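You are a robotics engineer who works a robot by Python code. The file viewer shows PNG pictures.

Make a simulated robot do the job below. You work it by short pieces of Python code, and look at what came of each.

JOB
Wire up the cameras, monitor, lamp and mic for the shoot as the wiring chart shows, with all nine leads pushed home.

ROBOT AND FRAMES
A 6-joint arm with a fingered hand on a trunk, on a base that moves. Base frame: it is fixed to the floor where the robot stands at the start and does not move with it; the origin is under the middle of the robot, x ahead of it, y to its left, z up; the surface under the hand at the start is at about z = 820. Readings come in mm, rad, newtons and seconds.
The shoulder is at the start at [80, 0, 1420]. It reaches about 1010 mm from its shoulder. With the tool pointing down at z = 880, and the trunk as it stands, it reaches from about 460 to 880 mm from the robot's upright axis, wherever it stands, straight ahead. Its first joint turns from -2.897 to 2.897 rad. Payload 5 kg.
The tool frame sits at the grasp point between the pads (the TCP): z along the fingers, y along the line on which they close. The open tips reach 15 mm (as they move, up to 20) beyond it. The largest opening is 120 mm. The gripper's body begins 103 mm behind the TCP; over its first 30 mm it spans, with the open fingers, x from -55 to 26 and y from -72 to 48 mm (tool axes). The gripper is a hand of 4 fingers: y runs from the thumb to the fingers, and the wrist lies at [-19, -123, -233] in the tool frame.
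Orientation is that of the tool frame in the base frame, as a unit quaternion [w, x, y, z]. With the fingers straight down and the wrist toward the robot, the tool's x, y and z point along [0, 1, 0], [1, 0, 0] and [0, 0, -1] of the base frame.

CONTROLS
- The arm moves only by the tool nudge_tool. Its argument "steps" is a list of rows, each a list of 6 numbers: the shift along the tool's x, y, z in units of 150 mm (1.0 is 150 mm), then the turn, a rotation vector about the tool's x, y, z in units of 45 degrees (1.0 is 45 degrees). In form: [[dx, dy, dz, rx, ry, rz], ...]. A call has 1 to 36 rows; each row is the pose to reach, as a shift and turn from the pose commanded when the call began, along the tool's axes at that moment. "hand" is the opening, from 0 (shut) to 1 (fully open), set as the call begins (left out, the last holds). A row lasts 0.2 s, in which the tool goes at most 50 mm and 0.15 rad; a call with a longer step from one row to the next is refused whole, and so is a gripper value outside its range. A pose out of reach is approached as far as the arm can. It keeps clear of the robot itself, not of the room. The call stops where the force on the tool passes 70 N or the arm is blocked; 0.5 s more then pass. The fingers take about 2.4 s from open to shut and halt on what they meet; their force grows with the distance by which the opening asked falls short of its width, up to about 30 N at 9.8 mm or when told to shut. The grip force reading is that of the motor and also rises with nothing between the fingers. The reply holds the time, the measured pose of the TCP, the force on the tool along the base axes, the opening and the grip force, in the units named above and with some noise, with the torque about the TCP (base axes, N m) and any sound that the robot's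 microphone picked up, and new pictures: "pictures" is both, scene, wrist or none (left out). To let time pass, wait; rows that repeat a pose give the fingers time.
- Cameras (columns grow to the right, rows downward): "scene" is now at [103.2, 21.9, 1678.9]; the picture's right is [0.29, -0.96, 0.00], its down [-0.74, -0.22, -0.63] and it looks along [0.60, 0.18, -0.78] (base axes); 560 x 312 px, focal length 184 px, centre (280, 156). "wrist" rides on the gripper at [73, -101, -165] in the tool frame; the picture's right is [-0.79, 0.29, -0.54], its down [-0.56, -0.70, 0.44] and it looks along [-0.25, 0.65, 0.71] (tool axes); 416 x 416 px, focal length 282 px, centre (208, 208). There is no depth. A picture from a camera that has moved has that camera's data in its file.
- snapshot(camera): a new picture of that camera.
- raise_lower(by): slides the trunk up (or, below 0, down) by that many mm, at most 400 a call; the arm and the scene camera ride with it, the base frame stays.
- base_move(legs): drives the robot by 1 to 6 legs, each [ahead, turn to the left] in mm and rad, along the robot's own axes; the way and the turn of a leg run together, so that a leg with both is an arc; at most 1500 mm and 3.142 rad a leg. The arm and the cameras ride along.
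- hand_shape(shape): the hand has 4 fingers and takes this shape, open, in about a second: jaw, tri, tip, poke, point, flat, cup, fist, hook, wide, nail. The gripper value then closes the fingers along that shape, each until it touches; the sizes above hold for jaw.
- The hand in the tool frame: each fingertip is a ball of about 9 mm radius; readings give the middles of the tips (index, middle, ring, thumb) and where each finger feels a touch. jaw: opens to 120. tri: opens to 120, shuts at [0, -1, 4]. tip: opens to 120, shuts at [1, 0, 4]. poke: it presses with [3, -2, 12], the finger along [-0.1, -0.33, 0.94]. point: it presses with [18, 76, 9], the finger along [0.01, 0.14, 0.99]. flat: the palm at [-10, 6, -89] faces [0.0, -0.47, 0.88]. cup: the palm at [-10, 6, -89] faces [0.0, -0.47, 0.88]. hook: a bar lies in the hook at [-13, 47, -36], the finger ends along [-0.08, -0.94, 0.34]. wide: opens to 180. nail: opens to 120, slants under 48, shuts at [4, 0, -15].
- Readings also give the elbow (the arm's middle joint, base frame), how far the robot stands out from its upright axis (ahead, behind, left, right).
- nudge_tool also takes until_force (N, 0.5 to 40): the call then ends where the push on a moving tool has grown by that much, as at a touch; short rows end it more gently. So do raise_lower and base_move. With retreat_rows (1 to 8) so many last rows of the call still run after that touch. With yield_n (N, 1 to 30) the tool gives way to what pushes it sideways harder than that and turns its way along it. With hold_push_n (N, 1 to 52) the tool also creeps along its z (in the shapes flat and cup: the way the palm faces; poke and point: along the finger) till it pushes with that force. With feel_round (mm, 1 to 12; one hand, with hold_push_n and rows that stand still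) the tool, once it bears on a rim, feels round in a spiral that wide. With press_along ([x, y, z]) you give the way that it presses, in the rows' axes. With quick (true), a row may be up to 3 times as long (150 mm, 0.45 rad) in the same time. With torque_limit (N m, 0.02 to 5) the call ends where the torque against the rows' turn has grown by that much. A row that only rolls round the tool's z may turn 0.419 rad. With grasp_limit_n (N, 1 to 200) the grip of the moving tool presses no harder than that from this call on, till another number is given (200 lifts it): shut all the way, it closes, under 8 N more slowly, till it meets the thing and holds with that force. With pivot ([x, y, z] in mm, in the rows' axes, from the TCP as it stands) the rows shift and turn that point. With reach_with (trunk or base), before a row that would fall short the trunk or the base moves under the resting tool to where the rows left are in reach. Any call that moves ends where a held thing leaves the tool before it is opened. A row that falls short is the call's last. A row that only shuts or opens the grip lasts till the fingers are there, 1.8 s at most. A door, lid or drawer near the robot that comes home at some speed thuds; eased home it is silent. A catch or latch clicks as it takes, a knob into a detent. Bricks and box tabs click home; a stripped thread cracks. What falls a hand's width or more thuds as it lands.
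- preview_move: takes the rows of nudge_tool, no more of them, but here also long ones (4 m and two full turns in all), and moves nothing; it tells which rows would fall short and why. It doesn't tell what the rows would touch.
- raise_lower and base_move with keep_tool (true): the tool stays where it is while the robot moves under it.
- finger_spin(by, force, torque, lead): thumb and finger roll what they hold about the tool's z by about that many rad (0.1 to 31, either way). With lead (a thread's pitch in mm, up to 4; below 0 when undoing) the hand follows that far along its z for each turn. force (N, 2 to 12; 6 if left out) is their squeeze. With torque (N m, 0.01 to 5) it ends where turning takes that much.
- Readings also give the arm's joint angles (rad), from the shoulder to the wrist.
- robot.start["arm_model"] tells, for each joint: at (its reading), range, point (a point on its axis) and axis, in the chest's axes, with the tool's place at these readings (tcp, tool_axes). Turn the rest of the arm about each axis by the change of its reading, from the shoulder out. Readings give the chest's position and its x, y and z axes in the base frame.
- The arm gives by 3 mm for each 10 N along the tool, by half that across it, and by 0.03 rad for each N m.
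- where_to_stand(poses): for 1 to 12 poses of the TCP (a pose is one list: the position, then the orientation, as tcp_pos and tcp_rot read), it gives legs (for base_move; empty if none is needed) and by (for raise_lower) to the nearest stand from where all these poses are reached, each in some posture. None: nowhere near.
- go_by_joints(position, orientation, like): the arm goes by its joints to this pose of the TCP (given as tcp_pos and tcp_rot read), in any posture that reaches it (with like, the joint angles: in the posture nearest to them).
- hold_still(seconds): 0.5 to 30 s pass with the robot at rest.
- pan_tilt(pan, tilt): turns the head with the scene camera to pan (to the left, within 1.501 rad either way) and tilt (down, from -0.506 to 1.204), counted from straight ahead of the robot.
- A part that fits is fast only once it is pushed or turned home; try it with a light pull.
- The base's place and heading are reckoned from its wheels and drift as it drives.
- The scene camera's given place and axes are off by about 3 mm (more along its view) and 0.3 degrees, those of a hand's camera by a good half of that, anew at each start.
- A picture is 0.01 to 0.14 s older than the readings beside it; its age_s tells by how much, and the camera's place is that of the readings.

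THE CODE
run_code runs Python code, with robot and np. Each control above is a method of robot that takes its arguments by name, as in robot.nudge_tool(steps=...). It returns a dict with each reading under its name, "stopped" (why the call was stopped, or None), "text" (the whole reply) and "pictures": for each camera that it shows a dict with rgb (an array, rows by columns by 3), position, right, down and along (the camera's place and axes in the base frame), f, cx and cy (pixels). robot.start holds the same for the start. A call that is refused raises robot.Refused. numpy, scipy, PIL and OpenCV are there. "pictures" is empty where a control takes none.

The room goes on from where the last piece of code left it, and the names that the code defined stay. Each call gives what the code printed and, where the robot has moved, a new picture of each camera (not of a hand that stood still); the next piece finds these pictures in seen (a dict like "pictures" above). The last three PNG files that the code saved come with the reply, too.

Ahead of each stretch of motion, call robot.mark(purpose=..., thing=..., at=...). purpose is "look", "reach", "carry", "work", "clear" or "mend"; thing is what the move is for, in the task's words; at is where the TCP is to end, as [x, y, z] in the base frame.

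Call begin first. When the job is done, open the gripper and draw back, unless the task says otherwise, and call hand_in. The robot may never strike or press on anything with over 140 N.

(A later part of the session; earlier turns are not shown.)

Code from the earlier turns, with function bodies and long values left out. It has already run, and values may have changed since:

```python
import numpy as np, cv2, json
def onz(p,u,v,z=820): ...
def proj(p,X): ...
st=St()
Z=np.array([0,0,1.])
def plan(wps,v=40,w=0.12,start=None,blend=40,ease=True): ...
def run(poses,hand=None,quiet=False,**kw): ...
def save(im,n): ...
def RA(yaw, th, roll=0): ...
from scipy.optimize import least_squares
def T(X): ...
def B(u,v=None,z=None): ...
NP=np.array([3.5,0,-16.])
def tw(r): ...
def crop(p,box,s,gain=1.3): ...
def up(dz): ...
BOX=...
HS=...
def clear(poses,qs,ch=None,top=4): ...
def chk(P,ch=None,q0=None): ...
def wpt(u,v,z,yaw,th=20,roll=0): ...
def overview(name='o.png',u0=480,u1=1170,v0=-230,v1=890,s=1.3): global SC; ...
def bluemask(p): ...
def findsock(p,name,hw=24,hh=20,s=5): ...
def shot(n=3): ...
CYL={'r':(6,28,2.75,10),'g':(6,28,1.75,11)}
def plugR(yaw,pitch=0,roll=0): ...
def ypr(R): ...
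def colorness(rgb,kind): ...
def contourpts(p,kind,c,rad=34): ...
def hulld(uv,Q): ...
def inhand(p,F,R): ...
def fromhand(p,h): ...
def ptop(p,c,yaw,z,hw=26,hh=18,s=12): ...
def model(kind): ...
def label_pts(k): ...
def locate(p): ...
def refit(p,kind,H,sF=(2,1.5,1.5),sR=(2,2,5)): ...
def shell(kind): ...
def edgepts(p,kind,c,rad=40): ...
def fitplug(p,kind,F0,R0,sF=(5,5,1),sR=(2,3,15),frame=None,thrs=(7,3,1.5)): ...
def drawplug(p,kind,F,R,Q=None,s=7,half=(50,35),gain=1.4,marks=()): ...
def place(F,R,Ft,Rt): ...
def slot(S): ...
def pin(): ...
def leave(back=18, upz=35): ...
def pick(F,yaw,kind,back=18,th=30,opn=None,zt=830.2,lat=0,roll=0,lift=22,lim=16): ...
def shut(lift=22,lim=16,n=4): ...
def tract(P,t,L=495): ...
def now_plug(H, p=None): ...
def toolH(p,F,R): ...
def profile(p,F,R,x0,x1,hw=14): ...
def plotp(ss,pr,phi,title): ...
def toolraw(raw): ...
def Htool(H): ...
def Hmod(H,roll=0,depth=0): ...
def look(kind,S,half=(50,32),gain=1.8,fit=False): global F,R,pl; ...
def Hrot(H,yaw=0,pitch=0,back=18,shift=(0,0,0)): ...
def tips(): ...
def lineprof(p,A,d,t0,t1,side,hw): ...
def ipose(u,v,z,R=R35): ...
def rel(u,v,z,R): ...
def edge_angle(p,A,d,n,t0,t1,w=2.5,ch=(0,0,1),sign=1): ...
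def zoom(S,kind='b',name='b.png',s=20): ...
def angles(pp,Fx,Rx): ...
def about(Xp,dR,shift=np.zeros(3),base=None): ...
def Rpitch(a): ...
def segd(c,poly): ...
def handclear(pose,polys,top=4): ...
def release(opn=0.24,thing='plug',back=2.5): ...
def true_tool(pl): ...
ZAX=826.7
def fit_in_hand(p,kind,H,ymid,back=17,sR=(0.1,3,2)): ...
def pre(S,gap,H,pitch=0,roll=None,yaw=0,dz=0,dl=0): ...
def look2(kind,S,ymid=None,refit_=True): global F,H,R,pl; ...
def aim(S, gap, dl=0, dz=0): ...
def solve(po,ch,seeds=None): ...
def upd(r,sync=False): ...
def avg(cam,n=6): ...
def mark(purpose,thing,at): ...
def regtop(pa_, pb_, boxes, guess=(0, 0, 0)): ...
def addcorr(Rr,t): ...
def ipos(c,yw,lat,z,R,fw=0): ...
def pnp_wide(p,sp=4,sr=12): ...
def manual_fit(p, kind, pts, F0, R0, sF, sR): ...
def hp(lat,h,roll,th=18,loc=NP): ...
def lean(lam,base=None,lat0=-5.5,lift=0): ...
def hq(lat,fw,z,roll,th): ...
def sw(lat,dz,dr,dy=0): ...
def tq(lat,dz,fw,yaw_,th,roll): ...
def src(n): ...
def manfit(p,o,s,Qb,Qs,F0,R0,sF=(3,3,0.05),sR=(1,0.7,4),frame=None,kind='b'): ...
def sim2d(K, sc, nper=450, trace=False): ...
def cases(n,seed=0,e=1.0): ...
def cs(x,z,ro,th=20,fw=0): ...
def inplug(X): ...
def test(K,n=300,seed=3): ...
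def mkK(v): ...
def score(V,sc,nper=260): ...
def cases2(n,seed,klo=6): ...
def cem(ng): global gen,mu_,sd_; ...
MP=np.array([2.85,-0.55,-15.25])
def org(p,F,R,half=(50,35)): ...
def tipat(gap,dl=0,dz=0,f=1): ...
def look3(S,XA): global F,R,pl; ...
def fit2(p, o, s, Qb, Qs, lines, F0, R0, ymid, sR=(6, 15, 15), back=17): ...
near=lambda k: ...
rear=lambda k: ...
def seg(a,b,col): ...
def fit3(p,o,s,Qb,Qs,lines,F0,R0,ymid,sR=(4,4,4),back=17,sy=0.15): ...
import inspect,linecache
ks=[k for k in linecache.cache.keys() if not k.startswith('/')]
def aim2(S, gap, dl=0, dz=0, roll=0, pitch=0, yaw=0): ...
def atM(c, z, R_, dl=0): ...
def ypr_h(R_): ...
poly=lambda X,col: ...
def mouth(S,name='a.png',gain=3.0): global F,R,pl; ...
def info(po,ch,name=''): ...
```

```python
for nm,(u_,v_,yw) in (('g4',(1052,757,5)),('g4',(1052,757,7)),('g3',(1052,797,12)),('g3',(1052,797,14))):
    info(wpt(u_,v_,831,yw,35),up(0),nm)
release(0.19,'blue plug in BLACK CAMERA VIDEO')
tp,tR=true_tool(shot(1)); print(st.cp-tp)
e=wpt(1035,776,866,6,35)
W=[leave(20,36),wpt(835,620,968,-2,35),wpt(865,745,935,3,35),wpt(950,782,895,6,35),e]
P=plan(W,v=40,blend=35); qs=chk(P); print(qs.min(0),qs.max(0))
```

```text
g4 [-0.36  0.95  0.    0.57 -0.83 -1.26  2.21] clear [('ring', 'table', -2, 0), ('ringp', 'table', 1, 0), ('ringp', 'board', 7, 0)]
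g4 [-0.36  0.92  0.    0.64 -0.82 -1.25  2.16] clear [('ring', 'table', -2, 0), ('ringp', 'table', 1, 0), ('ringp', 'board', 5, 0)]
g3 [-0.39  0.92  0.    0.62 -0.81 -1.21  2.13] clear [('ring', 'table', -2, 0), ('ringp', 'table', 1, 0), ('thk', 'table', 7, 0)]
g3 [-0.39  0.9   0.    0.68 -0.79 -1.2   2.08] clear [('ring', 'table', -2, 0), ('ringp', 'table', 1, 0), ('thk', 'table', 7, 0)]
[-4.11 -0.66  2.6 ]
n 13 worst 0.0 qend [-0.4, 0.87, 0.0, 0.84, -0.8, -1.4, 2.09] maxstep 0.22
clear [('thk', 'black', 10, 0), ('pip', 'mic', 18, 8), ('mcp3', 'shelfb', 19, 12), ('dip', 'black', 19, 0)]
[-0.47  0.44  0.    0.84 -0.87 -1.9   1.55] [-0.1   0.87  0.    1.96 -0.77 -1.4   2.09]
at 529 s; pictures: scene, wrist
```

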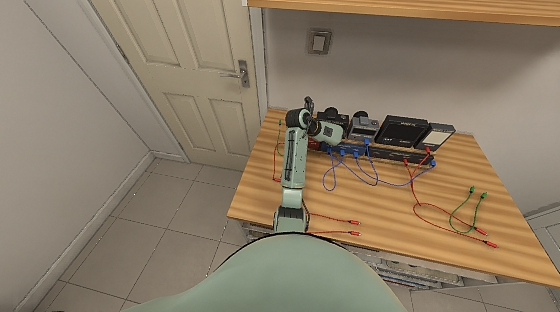

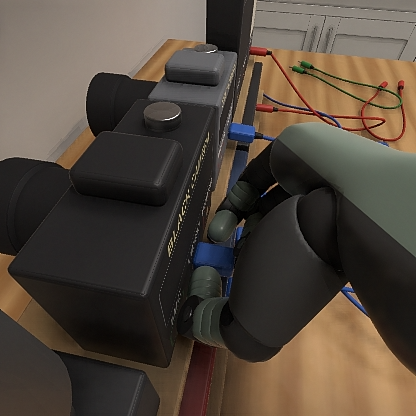

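```python
st.cp=tp.copy(); st.cR=tR.copy(); OFF=np.zeros(3)
e=wpt(1033,779,866,6,35)
W=[leave(24,36),wpt(830,620,968,-2,35),wpt(850,760,935,3,35),wpt(950,790,895,6,35),e]
P=plan(W,v=38,blend=35); qs=chk(P)
mark('reach','green lead plug for PREAMP OUT',e[0])
r=run(P)
pw=shot(6); save(crop(pw,(0,0,416,416),2.4,1.4),'a.png'); overview('c.png',560,1000,200,890,1.8)
```

```text
n 14 worst 0.0 qend [-0.4, 0.86, 0.0, 0.85, -0.8, -1.4, 2.09] maxstep 0.21
clear [('thk', 'black', 7, 0), ('dip', 'black', 16, 0), ('mcp3', 'shelfb', 22, 13), ('pip', 'shelfb', 23, 13)]
clock: 532.0 | tcp_pos: [1110.9, 661.4, 850.5] | contact_force: [0.4, 0.2, -0.5] | ft_torque: [-0.05, 0.0, -0.03] | width: 22.5 | finger_force: 0.0 | joint angles: [-0.4, 0.867, 0.0, 0.845, -0.803, -1.407, 2.094] | joints allow a turn about the tool's z of: [0.524, -3.665]
at 532 s; pictures: scene, wrist, a.png, c.png
```

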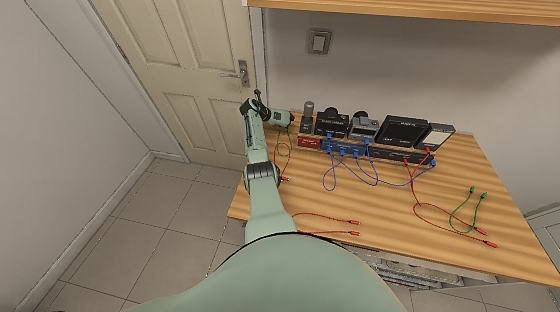

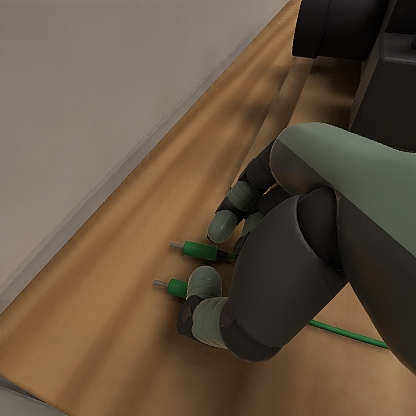

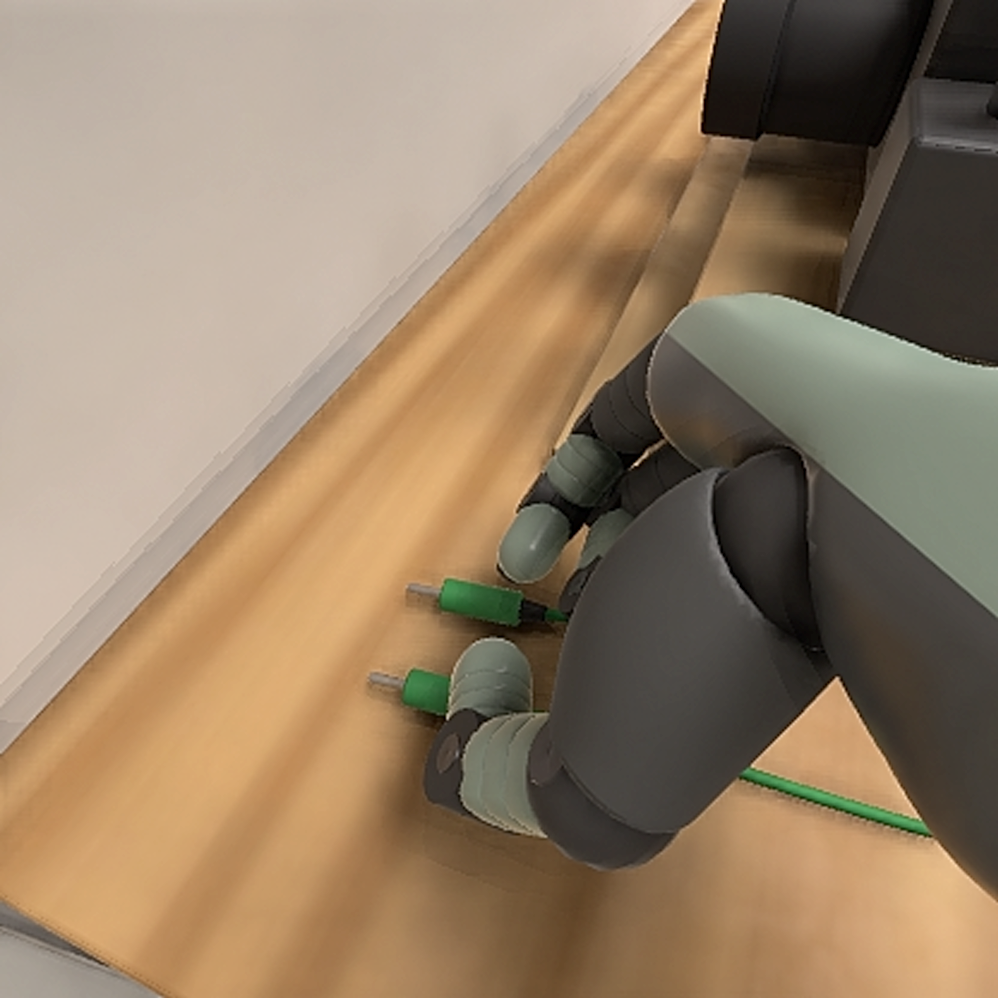

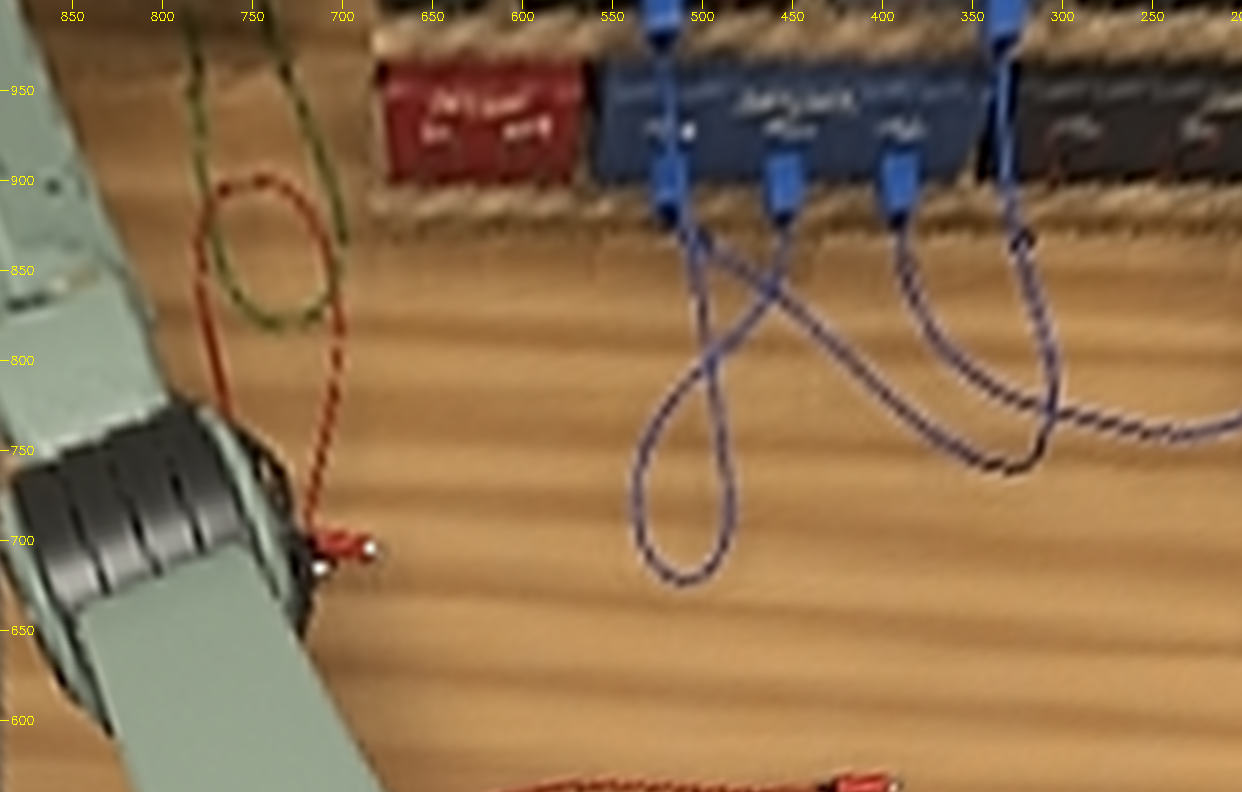

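```python
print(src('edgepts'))
for (x,y),z in (((750,140),912),((695,300),912),((710,140),839),((555,450),839),((590,385),839),((842,310),912),((868,150),912)):
    print(T(onz(pw,x/2.4,y/2.4,z)).round(1))
F4,R4,Q,e_=fitplug(pw,'g',onz(pw,440/2.4,595/2.4,ZAX+0.3),plugR(5),sF=(5,5,0.05),sR=(0.1,0.5,15)); print(T(F4),ypr(R4),e_)
F3,R3,Q3,e_=fitplug(pw,'g',onz(pw,404/2.4,686/2.4,ZAX+0.3),plugR(5),sF=(5,5,0.05),sR=(0.1,0.5,15)); print(T(F3),ypr(R3),e_)
save(np.hstack([drawplug(pw,'g',F4,R4,Q,s=8,half=(40,30),gain=2),drawplug(pw,'g',F3,R3,Q3,s=8,half=(40,30),gain=2)]),'a.png')
print(st.r['fingertips'])
```

```text
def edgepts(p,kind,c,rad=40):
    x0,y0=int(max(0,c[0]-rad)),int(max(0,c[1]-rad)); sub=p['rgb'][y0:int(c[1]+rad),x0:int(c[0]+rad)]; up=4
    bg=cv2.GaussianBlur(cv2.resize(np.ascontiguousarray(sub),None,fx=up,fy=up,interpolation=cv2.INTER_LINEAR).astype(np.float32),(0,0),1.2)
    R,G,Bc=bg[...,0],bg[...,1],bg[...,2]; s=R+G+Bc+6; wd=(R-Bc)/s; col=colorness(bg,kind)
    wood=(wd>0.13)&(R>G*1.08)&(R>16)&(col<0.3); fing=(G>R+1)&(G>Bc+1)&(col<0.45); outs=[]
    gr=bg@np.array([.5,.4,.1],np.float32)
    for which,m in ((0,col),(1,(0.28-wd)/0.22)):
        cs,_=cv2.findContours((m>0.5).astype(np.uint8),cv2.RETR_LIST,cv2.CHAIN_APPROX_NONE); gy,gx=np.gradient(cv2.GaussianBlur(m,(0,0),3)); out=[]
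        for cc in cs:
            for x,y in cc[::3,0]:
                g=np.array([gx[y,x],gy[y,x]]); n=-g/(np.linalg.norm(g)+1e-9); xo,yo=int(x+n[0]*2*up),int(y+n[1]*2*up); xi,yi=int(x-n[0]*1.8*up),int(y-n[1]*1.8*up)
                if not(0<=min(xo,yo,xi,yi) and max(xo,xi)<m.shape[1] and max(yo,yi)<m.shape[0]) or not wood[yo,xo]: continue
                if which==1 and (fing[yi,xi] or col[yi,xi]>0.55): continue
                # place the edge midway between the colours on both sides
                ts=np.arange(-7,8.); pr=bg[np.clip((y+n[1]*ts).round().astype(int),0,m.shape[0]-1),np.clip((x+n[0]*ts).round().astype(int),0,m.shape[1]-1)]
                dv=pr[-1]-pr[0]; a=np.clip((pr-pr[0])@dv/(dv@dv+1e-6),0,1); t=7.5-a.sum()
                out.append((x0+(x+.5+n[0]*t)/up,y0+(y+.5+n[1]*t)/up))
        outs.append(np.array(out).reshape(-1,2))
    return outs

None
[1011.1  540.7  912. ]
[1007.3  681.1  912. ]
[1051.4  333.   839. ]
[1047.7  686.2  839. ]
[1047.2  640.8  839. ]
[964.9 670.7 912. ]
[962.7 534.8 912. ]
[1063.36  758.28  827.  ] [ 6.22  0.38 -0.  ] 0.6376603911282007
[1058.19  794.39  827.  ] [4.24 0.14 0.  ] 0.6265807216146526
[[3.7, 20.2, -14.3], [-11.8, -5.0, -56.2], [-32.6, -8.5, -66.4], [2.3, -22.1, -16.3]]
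at 532 s; pictures: a.png
```

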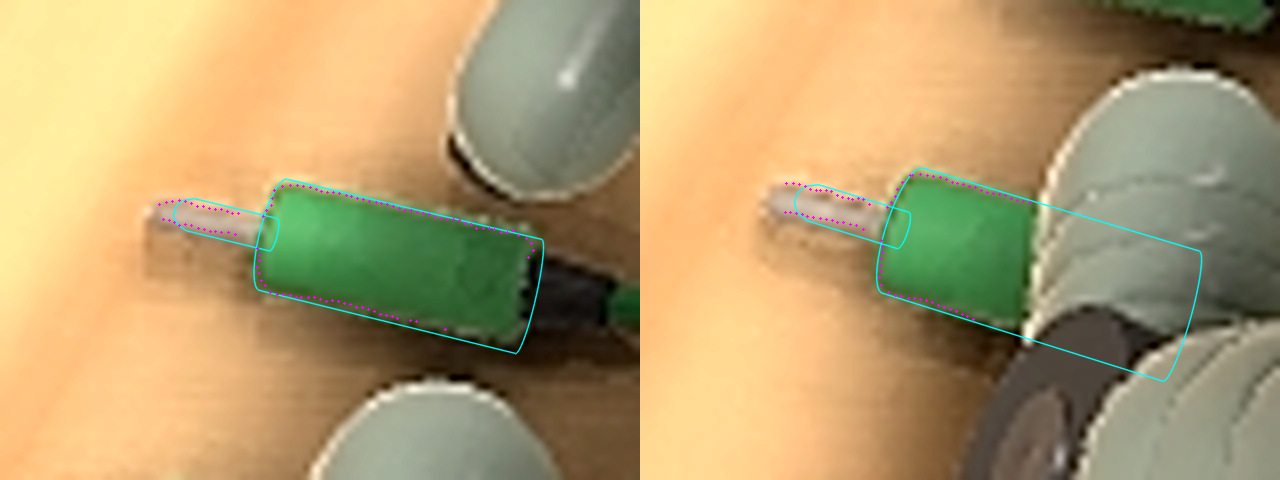

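```python
print(CYL)
save(crop(pw,(162,232,242,304),14,2.2),'a.png')
for yw in (4,7,10):
    info(wpt(1041,793,833,yw,33,-4),up(0),'g3 %d'%yw)
```

```text
{'r': (6, 27.3, 2.75, 10), 'g': (6, 28, 1.75, 11)}
g3 4 unreachable
g3 7 [-0.43  0.99  0.    0.49 -0.89 -1.29  2.23] clear [('ring', 'table', 3, 0), ('thk', 'table', 6, 0), ('ringp', 'table', 8, 0)]
g3 10 [-0.42  0.93  0.    0.62 -0.87 -1.28  2.14] clear [('ring', 'table', 3, 0), ('thk', 'table', 6, 0), ('ringp', 'table', 8, 0)]
at 532 s; pictures: a.png
```

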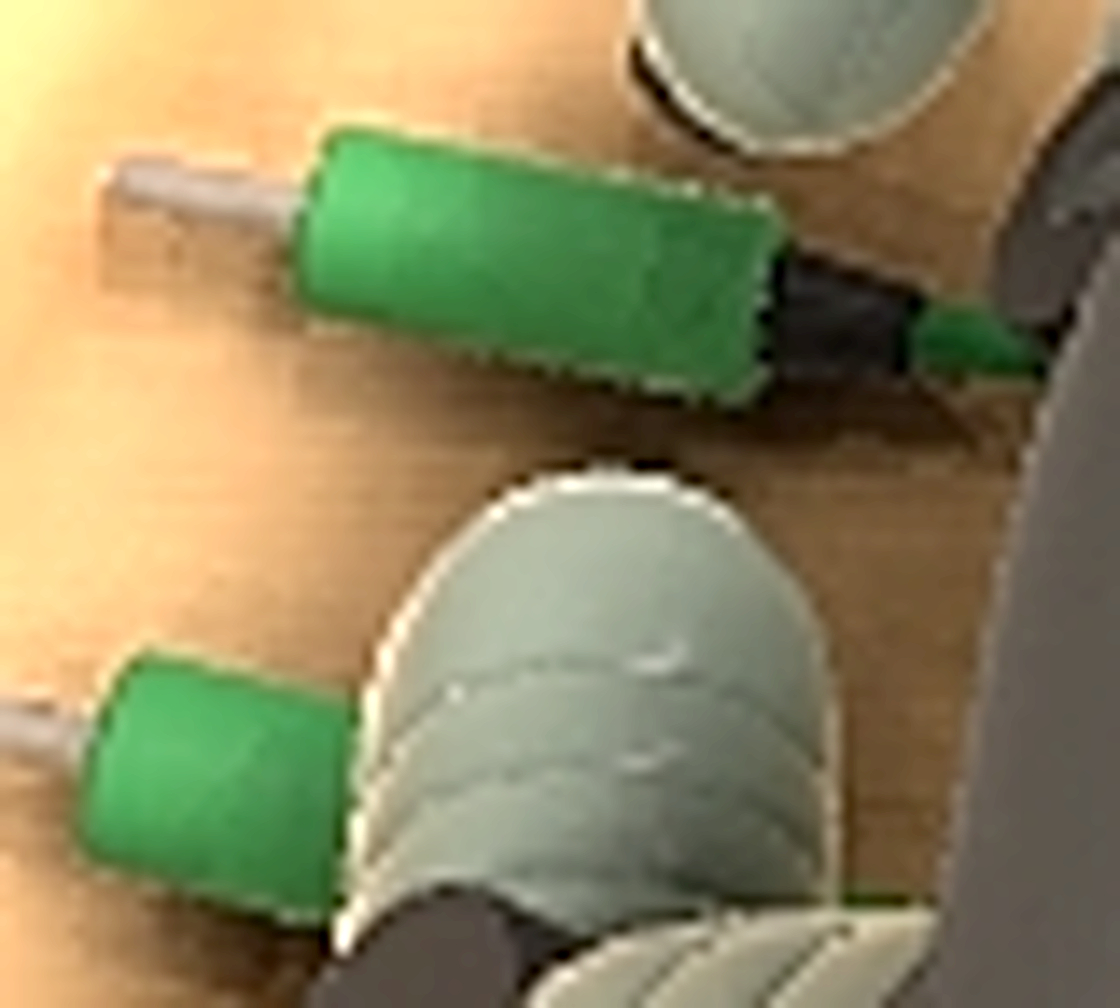

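```python
o=np.array([162,232]); cv_=lambda q:np.array(q,float)/14+o
Qb=cv_([(350,127),(450,140),(550,165),(650,186),(760,208),(785,235),(765,370),(735,405),(650,390),(550,367),(450,345),(330,313),(294,275),(297,215),(315,155)])
Qs=cv_([(105,178),(140,160),(200,170),(280,186),(140,200),(200,215),(280,230)])
def res(x):
    CYL['g']=(x[3],x[4],1.75,x[5]); F=B(x[0],x[1],821+x[3]); R=plugR(x[2])
    return np.r_[hulld(proj(pw,F+model('g')@R.T),Qb),hulld(proj(pw,F+shell('g')@R.T),Qs)]
s_=least_squares(res,[1063,758,6,5.7,27,14],loss='soft_l1',f_scale=0.4); print(s_.x,s_.fun.round(1))
CYL['g']=(round(s_.x[3],2),round(s_.x[4],1),1.75,round(s_.x[5],1)); ZG=821+CYL['g'][0]
F4,R4,Q,e_=fitplug(pw,'g',F4*[1,1,0]+ZG*Z,R4,sF=(5,5,0.05),sR=(0.1,0.5,15)); print(T(F4),ypr(R4),e_)
F3,R3,Q3,e_=fitplug(pw,'g',F3*[1,1,0]+ZG*Z,R3,sF=(5,5,0.05),sR=(0.1,0.5,15)); print(T(F3),ypr(R3),e_)
save(np.hstack([drawplug(pw,'g',F4,R4,Q,s=8,half=(40,30),gain=2),drawplug(pw,'g',F3,R3,Q3,s=8,half=(40,30),gain=2)]),'a.png')
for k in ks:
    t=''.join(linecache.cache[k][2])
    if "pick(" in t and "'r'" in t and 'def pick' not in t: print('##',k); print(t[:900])
```

```text
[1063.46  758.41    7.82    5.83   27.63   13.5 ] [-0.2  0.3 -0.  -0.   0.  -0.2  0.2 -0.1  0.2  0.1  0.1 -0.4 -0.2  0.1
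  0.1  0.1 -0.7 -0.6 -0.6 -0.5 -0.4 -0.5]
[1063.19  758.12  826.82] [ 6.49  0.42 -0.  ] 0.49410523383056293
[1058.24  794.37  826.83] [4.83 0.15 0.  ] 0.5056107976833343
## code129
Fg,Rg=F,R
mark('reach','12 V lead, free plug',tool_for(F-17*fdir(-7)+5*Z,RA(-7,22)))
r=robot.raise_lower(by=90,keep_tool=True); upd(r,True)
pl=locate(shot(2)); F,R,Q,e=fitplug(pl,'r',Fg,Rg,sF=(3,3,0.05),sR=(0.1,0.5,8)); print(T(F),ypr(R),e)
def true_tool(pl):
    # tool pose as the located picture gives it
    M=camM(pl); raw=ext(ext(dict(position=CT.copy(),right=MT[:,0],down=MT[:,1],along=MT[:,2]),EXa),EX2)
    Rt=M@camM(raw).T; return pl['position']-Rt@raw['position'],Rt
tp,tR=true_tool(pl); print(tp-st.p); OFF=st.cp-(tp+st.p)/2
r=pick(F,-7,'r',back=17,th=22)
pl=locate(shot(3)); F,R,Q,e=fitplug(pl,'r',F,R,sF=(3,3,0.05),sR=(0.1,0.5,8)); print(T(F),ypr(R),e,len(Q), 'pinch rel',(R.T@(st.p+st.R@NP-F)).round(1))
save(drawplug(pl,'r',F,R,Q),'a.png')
at 532 s; pictures: a.png
```

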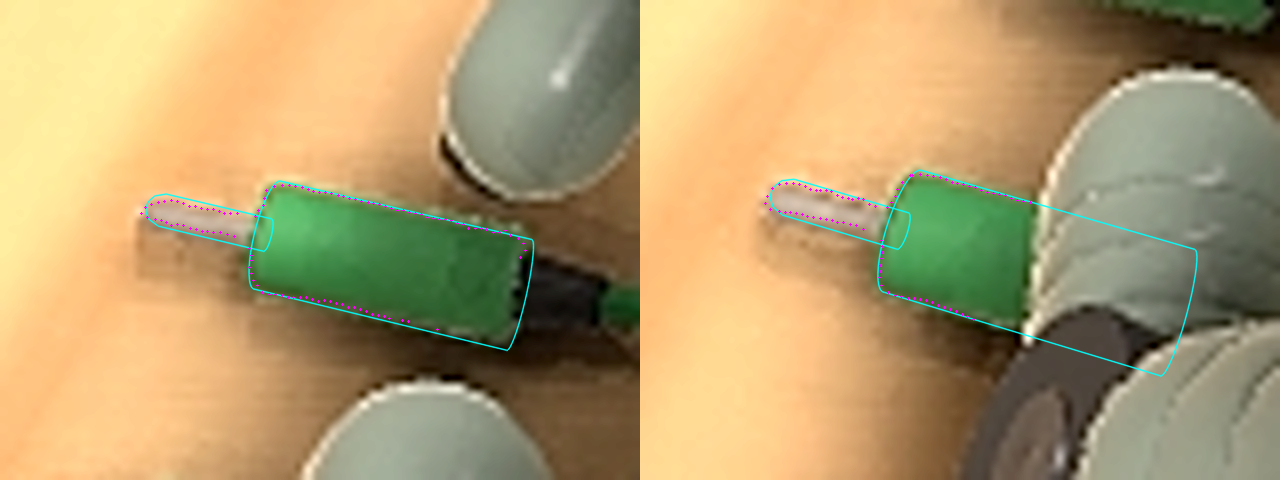

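```python
CYL['g']=(5.9,27.4,1.75,13.8)
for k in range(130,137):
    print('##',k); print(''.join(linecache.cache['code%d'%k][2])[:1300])
```

```text
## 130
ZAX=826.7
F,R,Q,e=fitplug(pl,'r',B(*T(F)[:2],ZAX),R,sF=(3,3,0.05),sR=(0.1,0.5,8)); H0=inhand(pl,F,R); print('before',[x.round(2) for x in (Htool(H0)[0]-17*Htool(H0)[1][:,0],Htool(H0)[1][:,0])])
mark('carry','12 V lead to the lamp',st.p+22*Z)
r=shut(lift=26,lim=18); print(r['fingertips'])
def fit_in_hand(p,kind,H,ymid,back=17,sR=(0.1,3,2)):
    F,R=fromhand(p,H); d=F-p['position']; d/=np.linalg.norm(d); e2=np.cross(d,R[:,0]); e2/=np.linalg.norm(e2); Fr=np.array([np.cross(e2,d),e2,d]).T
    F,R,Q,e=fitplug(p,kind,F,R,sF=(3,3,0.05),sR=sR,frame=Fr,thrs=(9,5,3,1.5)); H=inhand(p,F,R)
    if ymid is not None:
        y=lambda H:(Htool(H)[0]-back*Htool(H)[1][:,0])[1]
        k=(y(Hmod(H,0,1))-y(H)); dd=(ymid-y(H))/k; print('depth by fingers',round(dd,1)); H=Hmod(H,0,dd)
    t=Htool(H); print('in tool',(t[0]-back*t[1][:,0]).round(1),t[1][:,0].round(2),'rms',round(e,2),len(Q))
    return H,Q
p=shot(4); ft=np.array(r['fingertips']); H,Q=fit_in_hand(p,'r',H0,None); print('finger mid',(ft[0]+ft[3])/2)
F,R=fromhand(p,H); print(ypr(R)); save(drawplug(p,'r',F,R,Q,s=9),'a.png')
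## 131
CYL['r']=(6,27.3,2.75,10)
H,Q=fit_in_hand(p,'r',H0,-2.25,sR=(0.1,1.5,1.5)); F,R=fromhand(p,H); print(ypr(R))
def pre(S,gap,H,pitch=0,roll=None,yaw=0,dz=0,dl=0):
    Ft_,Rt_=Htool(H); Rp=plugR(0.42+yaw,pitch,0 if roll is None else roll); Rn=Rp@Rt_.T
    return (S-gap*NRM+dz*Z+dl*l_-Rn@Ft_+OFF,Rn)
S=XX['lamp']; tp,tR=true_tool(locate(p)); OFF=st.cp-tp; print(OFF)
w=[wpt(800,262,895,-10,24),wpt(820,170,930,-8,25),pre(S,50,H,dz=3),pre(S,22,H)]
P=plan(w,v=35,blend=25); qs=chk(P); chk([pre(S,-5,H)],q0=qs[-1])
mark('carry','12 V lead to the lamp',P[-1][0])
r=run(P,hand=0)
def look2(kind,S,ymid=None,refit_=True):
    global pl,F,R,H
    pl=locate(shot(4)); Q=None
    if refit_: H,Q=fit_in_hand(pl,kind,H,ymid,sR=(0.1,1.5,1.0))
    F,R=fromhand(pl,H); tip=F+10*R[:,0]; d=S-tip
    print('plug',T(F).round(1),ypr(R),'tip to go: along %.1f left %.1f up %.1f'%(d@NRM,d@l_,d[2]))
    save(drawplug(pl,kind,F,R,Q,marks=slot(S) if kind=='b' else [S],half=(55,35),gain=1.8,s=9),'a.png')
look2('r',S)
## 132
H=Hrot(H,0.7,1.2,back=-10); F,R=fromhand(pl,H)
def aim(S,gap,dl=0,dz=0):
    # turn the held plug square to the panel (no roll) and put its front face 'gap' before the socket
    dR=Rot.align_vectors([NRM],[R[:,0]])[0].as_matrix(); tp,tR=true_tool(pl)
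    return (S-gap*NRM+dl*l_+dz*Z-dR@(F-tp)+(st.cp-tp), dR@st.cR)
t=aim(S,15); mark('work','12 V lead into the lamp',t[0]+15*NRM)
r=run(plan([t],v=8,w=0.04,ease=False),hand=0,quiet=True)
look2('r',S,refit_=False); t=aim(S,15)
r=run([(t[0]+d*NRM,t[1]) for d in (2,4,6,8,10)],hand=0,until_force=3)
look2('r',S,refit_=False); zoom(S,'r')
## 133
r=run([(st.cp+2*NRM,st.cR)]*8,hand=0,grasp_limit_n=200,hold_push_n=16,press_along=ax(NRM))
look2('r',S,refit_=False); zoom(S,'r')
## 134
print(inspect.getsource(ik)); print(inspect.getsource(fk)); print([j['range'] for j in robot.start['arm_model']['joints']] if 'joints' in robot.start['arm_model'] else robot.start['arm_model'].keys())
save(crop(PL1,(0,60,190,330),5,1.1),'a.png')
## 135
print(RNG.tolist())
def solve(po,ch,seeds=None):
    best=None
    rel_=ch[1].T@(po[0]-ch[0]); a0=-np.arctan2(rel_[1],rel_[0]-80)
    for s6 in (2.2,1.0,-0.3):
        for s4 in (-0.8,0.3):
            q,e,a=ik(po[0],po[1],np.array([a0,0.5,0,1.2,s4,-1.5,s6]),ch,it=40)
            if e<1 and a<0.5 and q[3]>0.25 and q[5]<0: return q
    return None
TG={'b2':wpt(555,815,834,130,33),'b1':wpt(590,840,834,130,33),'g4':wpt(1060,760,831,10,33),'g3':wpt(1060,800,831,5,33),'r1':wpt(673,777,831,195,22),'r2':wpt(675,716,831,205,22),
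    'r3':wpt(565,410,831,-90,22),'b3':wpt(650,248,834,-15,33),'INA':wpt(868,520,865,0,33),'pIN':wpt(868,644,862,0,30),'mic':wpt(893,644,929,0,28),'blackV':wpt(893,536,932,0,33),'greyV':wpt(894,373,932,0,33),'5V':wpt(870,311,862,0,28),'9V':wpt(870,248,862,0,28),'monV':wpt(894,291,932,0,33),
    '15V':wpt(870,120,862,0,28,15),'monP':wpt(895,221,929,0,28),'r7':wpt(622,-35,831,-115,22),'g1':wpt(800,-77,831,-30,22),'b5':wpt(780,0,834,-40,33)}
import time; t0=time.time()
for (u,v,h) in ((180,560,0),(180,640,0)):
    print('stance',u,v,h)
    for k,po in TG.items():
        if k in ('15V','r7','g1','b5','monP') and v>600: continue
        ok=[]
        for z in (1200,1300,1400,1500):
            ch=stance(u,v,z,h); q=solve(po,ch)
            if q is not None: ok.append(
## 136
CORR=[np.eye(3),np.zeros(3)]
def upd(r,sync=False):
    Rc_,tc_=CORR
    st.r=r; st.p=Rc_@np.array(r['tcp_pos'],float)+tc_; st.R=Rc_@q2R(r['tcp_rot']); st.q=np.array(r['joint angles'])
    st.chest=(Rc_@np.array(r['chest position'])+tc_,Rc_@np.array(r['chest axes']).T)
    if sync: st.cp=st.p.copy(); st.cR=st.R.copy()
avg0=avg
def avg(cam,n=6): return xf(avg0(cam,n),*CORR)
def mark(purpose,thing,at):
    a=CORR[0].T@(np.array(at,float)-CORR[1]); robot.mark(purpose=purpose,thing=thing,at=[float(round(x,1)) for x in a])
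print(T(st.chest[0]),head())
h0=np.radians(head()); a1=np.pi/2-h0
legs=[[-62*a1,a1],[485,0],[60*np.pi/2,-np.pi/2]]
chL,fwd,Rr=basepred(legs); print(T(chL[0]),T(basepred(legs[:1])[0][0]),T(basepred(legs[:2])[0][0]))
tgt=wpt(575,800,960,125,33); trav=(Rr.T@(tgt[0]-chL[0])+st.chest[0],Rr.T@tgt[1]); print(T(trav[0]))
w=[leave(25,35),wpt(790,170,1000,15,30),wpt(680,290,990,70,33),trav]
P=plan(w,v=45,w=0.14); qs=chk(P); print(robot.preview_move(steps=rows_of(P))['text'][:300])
at 532 s; pictures: none, as the robot has not moved
```

```python
tp,tR=true_tool(pw); OFF=st.cp-(tp+st.p)/2; print(OFF)
Rh=RA(8,33,-4); c=F3-17*R3[:,0]
def atR(c,z,R_,dl=0):
    # nail point over c at height z, with the nail tips (11 mm lower) centred on c
    f=R_[:,0]*[1,1,0]; f/=np.linalg.norm(f); l=np.cross(Z,f); ro=-np.arcsin(R_[2,1])
    g=c+(dl-7*np.sin(ro))*l; g[2]=z; return (g-R_@NP-(R_@(MP-NP))*[1,1,0]+OFF,R_)
e=atR(c,831,Rh); print(T(e[0]+Rh@NP), np.degrees(-np.arcsin(Rh[2,1])))
P=plan([atR(c,852,Rh),atR(c,841,Rh)],v=14,blend=6,ease=False); qs=chk(P+[e])
mark('reach','green lead plug for PREAMP OUT',e[0])
r=run(P,quiet=True)
r=run([atR(c,z,Rh) for z in (836,833,830.5)],until_force=3); print('down',pin().round(1),tw(r))
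pw=shot(4); F,R,Q,e_=fitplug(pw,'g',F3,R3,sF=(3,3,0.05),sR=(0.1,0.5,8)); tp,tR=true_tool(pw); print(T(F),ypr(R),e_,'pinch rel',(R.T@(tp+tR@MP-F)).round(1))
save(drawplug(pw,'g',F,R,Q,half=(60,50),gain=2),'a.png')
```

```text
[ 1.69 -0.35  0.76]
[1043.13  792.77  831.76] -3.999999999999999
n 4 worst 0.0 qend [-0.42, 0.98, 0.0, 0.5, -0.89, -1.27, 2.22] maxstep 0.12
clear [('ring', 'table', 2, 3), ('thk', 'table', 5, 3), ('ringp', 'table', 7, 3), ('dip', 'table', 13, 3)]
STOPPED stopped in row 3: the force on the tool changed by as much as was asked; the commanded pose now lies on the row's line, as far along as the tool got
clock: 534.2 | tcp_pos: [1123.3, 672.7, 819.8] | contact_force: [0.2, 0.5, -0.2] | ft_torque: [0.01, 0.01, 0.0] | width: 23.2 | finger_force: 0.0 | joint angles: [-0.419, 0.969, 0.0, 0.541, -0.88, -1.288, 2.194] | joints allow a turn about the tool's z of: [0.0, -3.316] | stopped in row 3: the force on the tool changed by as much as was asked; the commanded pose now lies on the row's line, as far along as the tool got
down [1043.7  792.   835.1] []
[1060.6   792.8   826.83] [ 5.38  0.08 -0.  ] 0.5502709395197937 pinch rel [-18.1   0.3   7.8]
at 534 s; pictures: scene, wrist, a.png
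```

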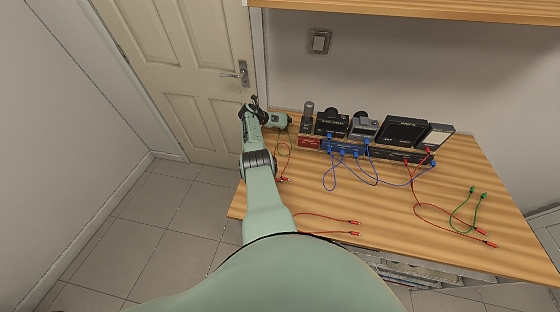

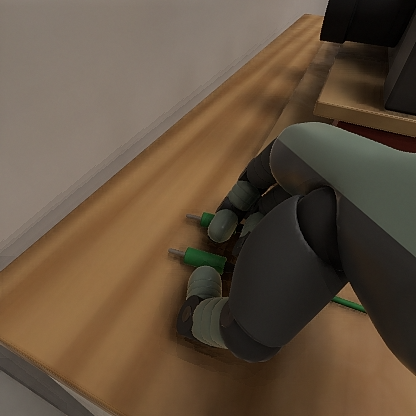

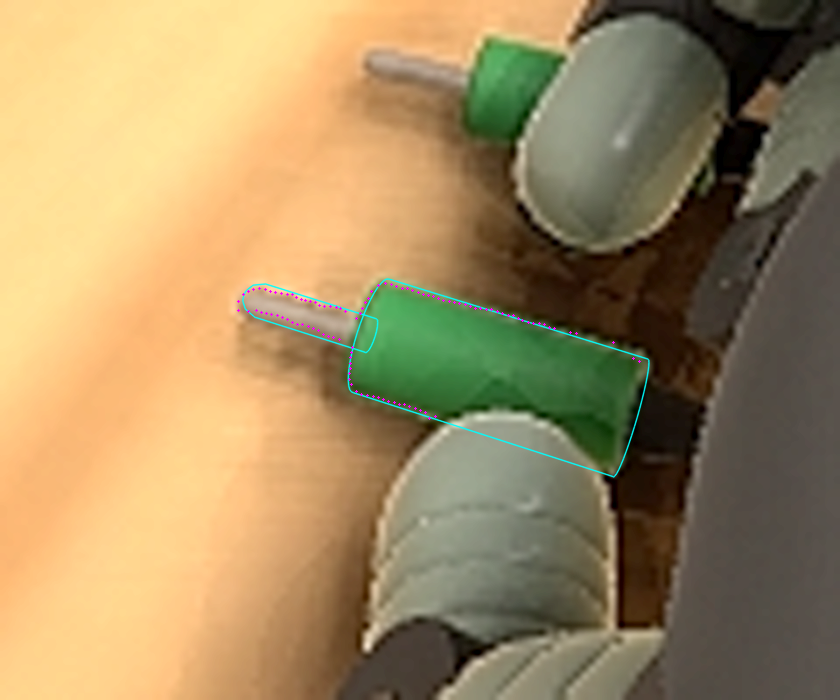

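```python
H0=inhand(pw,F,R)
mark('carry','green lead plug to PREAMP OUT',st.p+26*Z)
r=shut(lift=26,lim=18); ft=np.array(r['fingertips']); print('finger mid',(ft[0]+ft[3])/2,r.get('touch'),r['width'])
pw=shot(4); H,Q=fit_in_hand(pw,'g',H0,-2.25); F,R=fromhand(pw,H); print(ypr(R)); save(drawplug(pw,'g',F,R,Q,s=9,gain=2),'a.png')
```

```text
clock: 536.9 | tcp_pos: [1123.4, 672.3, 820.2] | contact_force: [-0.1, 1.3, 2.5] | mean force: [0.06, 1.06, 2.87] | ft_torque: [-0.1, 0.0, -0.02] | width: 3.0 | finger_force: 4.6 | touch: [[-0.9, 1.9, -7.4], -, -, [-1.3, -9.0, -7.2]] | joint angles: [-0.419, 0.969, 0.0, 0.539, -0.881, -1.288, 2.194] | joints allow a turn about the tool's z of: [0.0, -3.316]
[[1045.2, 789.3, 826.0], None, None, [1043.5, 800.0, 824.9]]
clock: 538.2 | tcp_pos: [1124.2, 671.8, 845.4] | contact_force: [0.5, -0.9, 0.3] | ft_torque: [0.0, -0.02, -0.03] | width: 2.7 | finger_force: 8.3 | touch: [[-1.4, 3.3, -6.3], -, -, [-2.2, -9.1, -6.0]] | joint angles: [-0.417, 0.951, 0.0, 0.651, -0.86, -1.346, 2.121] | joints allow a turn about the tool's z of: [0.175, -3.316]
[[1046.4, 787.4, 850.1], None, None, [1044.2, 799.6, 848.6]] [1044.7  791.2  860.7]
finger mid [  3.05  -2.55 -15.5 ] [[-1.4, 3.3, -6.3], None, None, [-2.2, -9.1, -6.0]] 2.7
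depth by fingers -0.2
in tool [-1.  -2.2 -6.9] [ 0.84 -0.01  0.54] rms 0.34 105
[8.85 0.24 0.1 ]
at 538 s; pictures: scene, wrist, a.png
```

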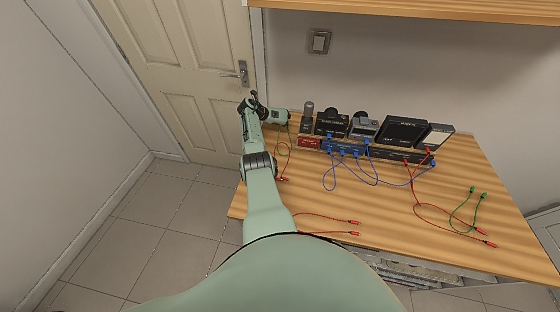

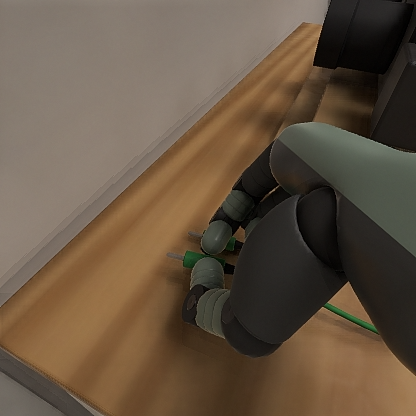

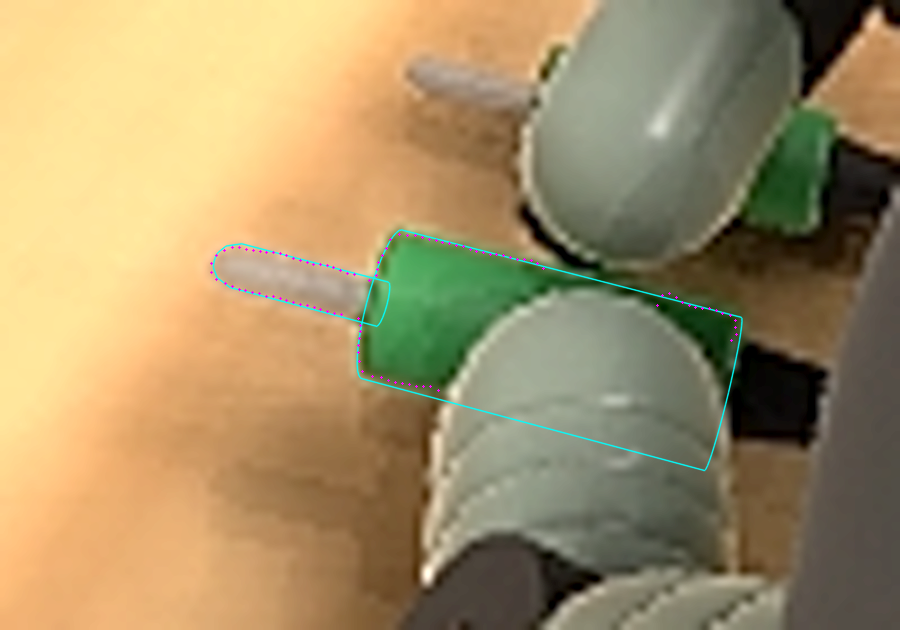

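```python
tp,tR=true_tool(pw); st.cp=(tp+st.p)/2; OFF=np.zeros(3)
Rh=RA(7,31,0); c=B(985,803,0)
P=plan([atR(B(1010,800,0),858,Rh),atR(c,842,Rh)],v=20,blend=10,ease=False); qs=chk(P)
mark('mend','green lead plug for PREAMP OUT',atR(c,832,Rh)[0])
r=run(P,quiet=True)
r=run([atR(c,z,Rh) for z in (838,835,832)],until_force=2.5); print('down',pin().round(1),tw(r))
pw=shot(3); save(crop(pw,(130,180,330,380),4.5,1.8),'a.png')
```

```text
n 4 worst 0.0 qend [-0.46, 0.77, 0.0, 1.0, -0.78, -1.51, 2.03] maxstep 0.12
clear [('ring', 'table', 12, 3), ('ringp', 'table', 16, 3), ('thk', 'table', 18, 3), ('dip', 'table', 21, 3)]
STOPPED stopped in row 3: the force on the tool changed by as much as was asked; the commanded pose now lies on the row's line, as far along as the tool got
clock: 540.8 | tcp_pos: [1066.1, 690.5, 820.0] | contact_force: [-0.5, 0.5, -1.7] | ft_torque: [-0.02, 0.01, 0.0] | width: 2.5 | finger_force: 10.7 | touch: [[0.4, 2.5, -5.8], -, -, [-1.2, -8.3, -5.9]] | joint angles: [-0.456, 0.771, 0.0, 0.972, -0.785, -1.503, 2.044] | joints allow a turn about the tool's z of: [0.698, -4.014] | stopped in row 3: the force on the tool changed by as much as was asked; the commanded pose now lies on the row's line, as far along as the tool got
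down [985.7 802.6 835.5] [[988.5, 800.4, 825.2], None, None, [985.7, 811.0, 824.4]]
at 541 s; pictures: scene, wrist, a.png
```

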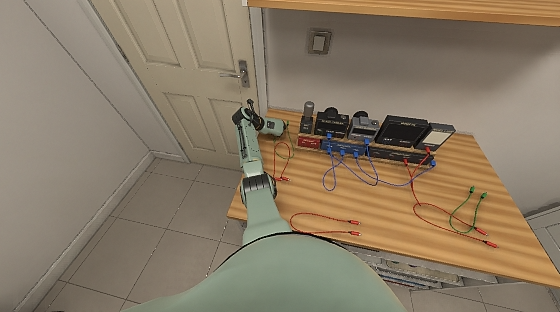

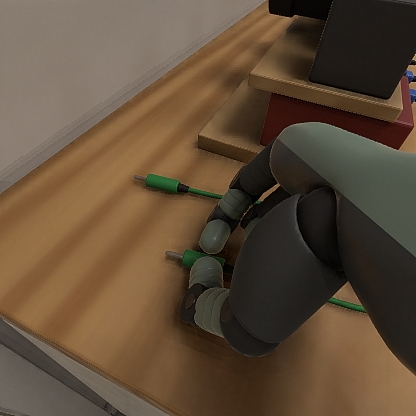

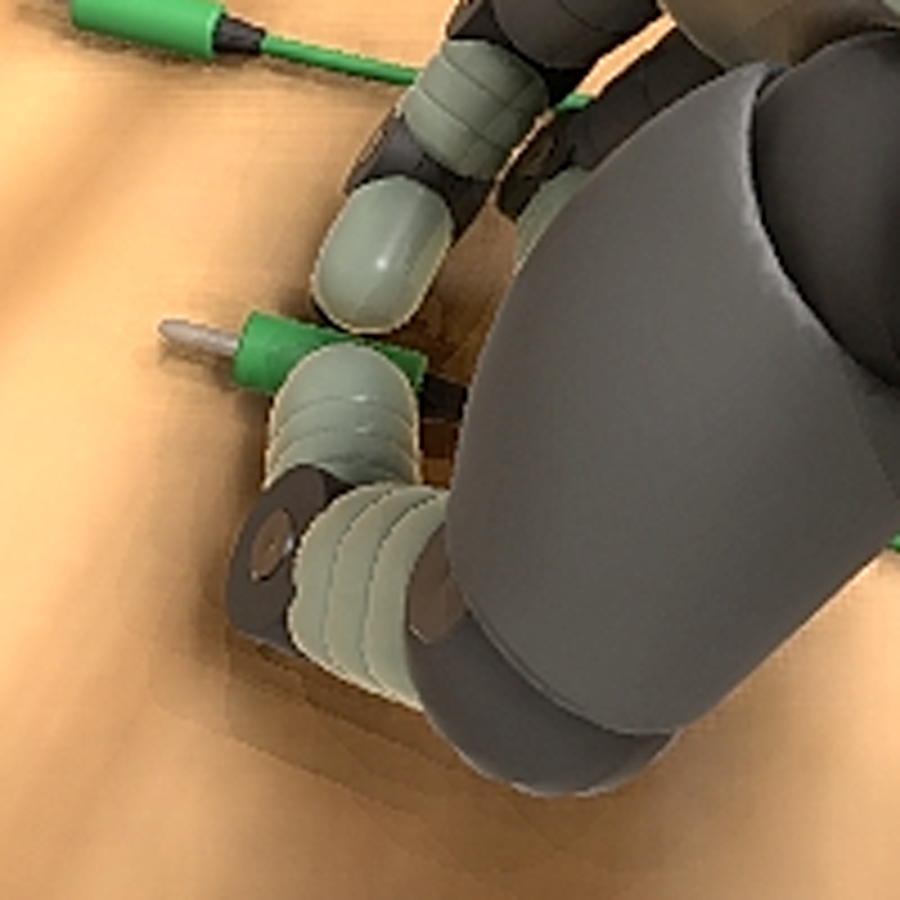

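```python
b0=st.cp.copy()
r=run([(b0,st.cR)],hand=0.17,quiet=True)
r=run([(b0-z*Z,st.cR) for z in (2,4,6.5)],until_force=3); print('down',pin().round(1),tw(r))
pw=shot(4); F,R=fromhand(pw,H); F,R,Q,e_=fitplug(pw,'g',F*[1,1,0]+826.9*Z,plugR(ypr(R)[0]),sF=(4,4,0.05),sR=(0.1,0.5,10)); tp,tR=true_tool(pw); print(T(F),ypr(R),e_,'pinch rel',(R.T@(tp+tR@MP-F)).round(1))
save(drawplug(pw,'g',F,R,Q,half=(60,50),gain=2),'a.png')
```

```text
clock: 543.0 | tcp_pos: [1066.9, 690.6, 815.2] | contact_force: [-1.0, -0.3, 3.4] | ft_torque: [0.03, -0.02, 0.01] | width: 21.3 | finger_force: 0.0 | touch: [-, -, -, [-3.1, -22.5, -6.7]] | joint angles: [-0.456, 0.771, 0.0, 0.955, -0.787, -1.491, 2.056] | joints allow a turn about the tool's z of: [0.698, -4.014]
down [986.4 802.9 830.7] [None, None, None, [982.7, 825.0, 819.2]]
[1003.56  806.96  826.9 ] [ 6.46  0.02 -0.  ] 0.4287489567572707 pinch rel [-18.4  -1.1   2.4]
at 543 s; pictures: scene, wrist, a.png
```

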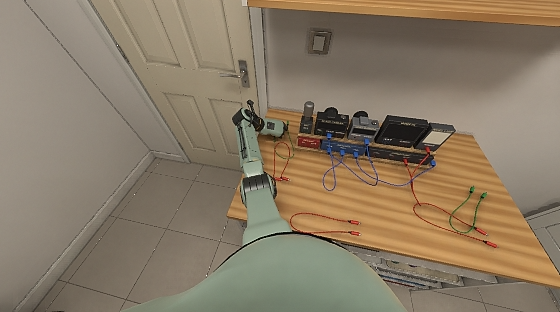

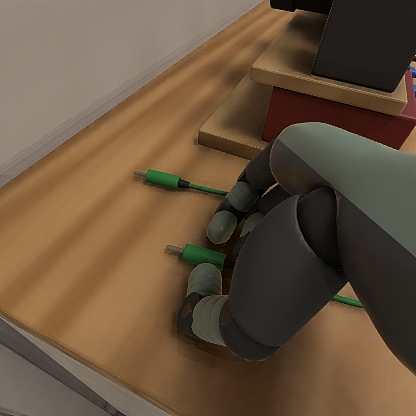

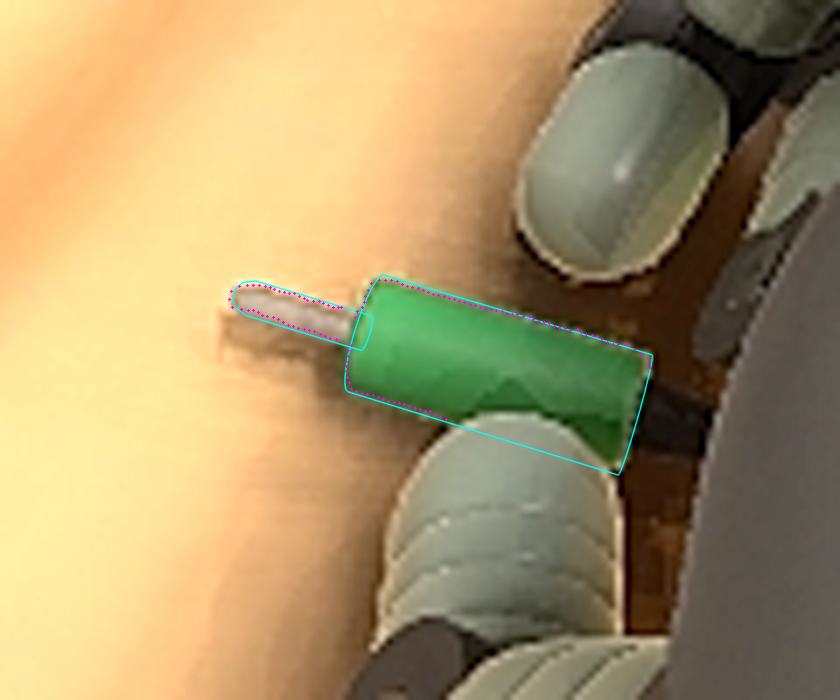

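```python
H0=inhand(pw,F,R)
mark('carry','green lead plug to PREAMP OUT',st.p+26*Z)
r=shut(lift=26,lim=18); ft=np.array(r['fingertips']); print('finger mid',(ft[0]+ft[3])/2,r.get('touch'),r['width'])
pw=shot(4); H,Q=fit_in_hand(pw,'g',H0,None); F,R=fromhand(pw,H); print(ypr(R)); save(drawplug(pw,'g',F,R,Q,s=9,gain=2),'a.png')
```

```text
clock: 544.3 | tcp_pos: [1066.9, 690.8, 814.7] | contact_force: [0.2, 1.4, 3.3] | mean force: [0.09, 1.02, 2.99] | ft_torque: [0.02, 0.02, -0.01] | width: 6.1 | finger_force: 5.2 | touch: [[3.7, 3.1, -13.3], -, -, [0.7, -11.5, -10.7]] | joint angles: [-0.456, 0.771, 0.0, 0.953, -0.785, -1.491, 2.056] | joints allow a turn about the tool's z of: [0.698, -4.014]
[[988.3, 800.2, 828.0], None, None, [985.3, 814.5, 824.2]]
clock: 545.6 | tcp_pos: [1065.8, 691.7, 839.4] | contact_force: [0.2, -0.5, -0.6] | ft_torque: [-0.01, -0.01, -0.02] | width: 3.2 | finger_force: 8.3 | touch: [[4.3, 3.0, -12.4], -, -, [3.2, -8.2, -12.6]] | joint angles: [-0.457, 0.777, 0.0, 1.018, -0.784, -1.539, 2.009] | joints allow a turn about the tool's z of: [0.873, -4.189]
[[988.1, 801.2, 852.3], None, None, [985.7, 812.1, 851.8]] [985.3 803.8 855. ]
finger mid [  4.05  -3.25 -15.25] [[4.3, 3.0, -12.4], None, None, [3.2, -8.2, -12.6]] 3.2
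in tool [  2.8  -2.  -11.7] [ 0.86 -0.04  0.51] rms 0.37 105
[ 9.53 -0.39  0.13]
at 546 s; pictures: scene, wrist, a.png
```

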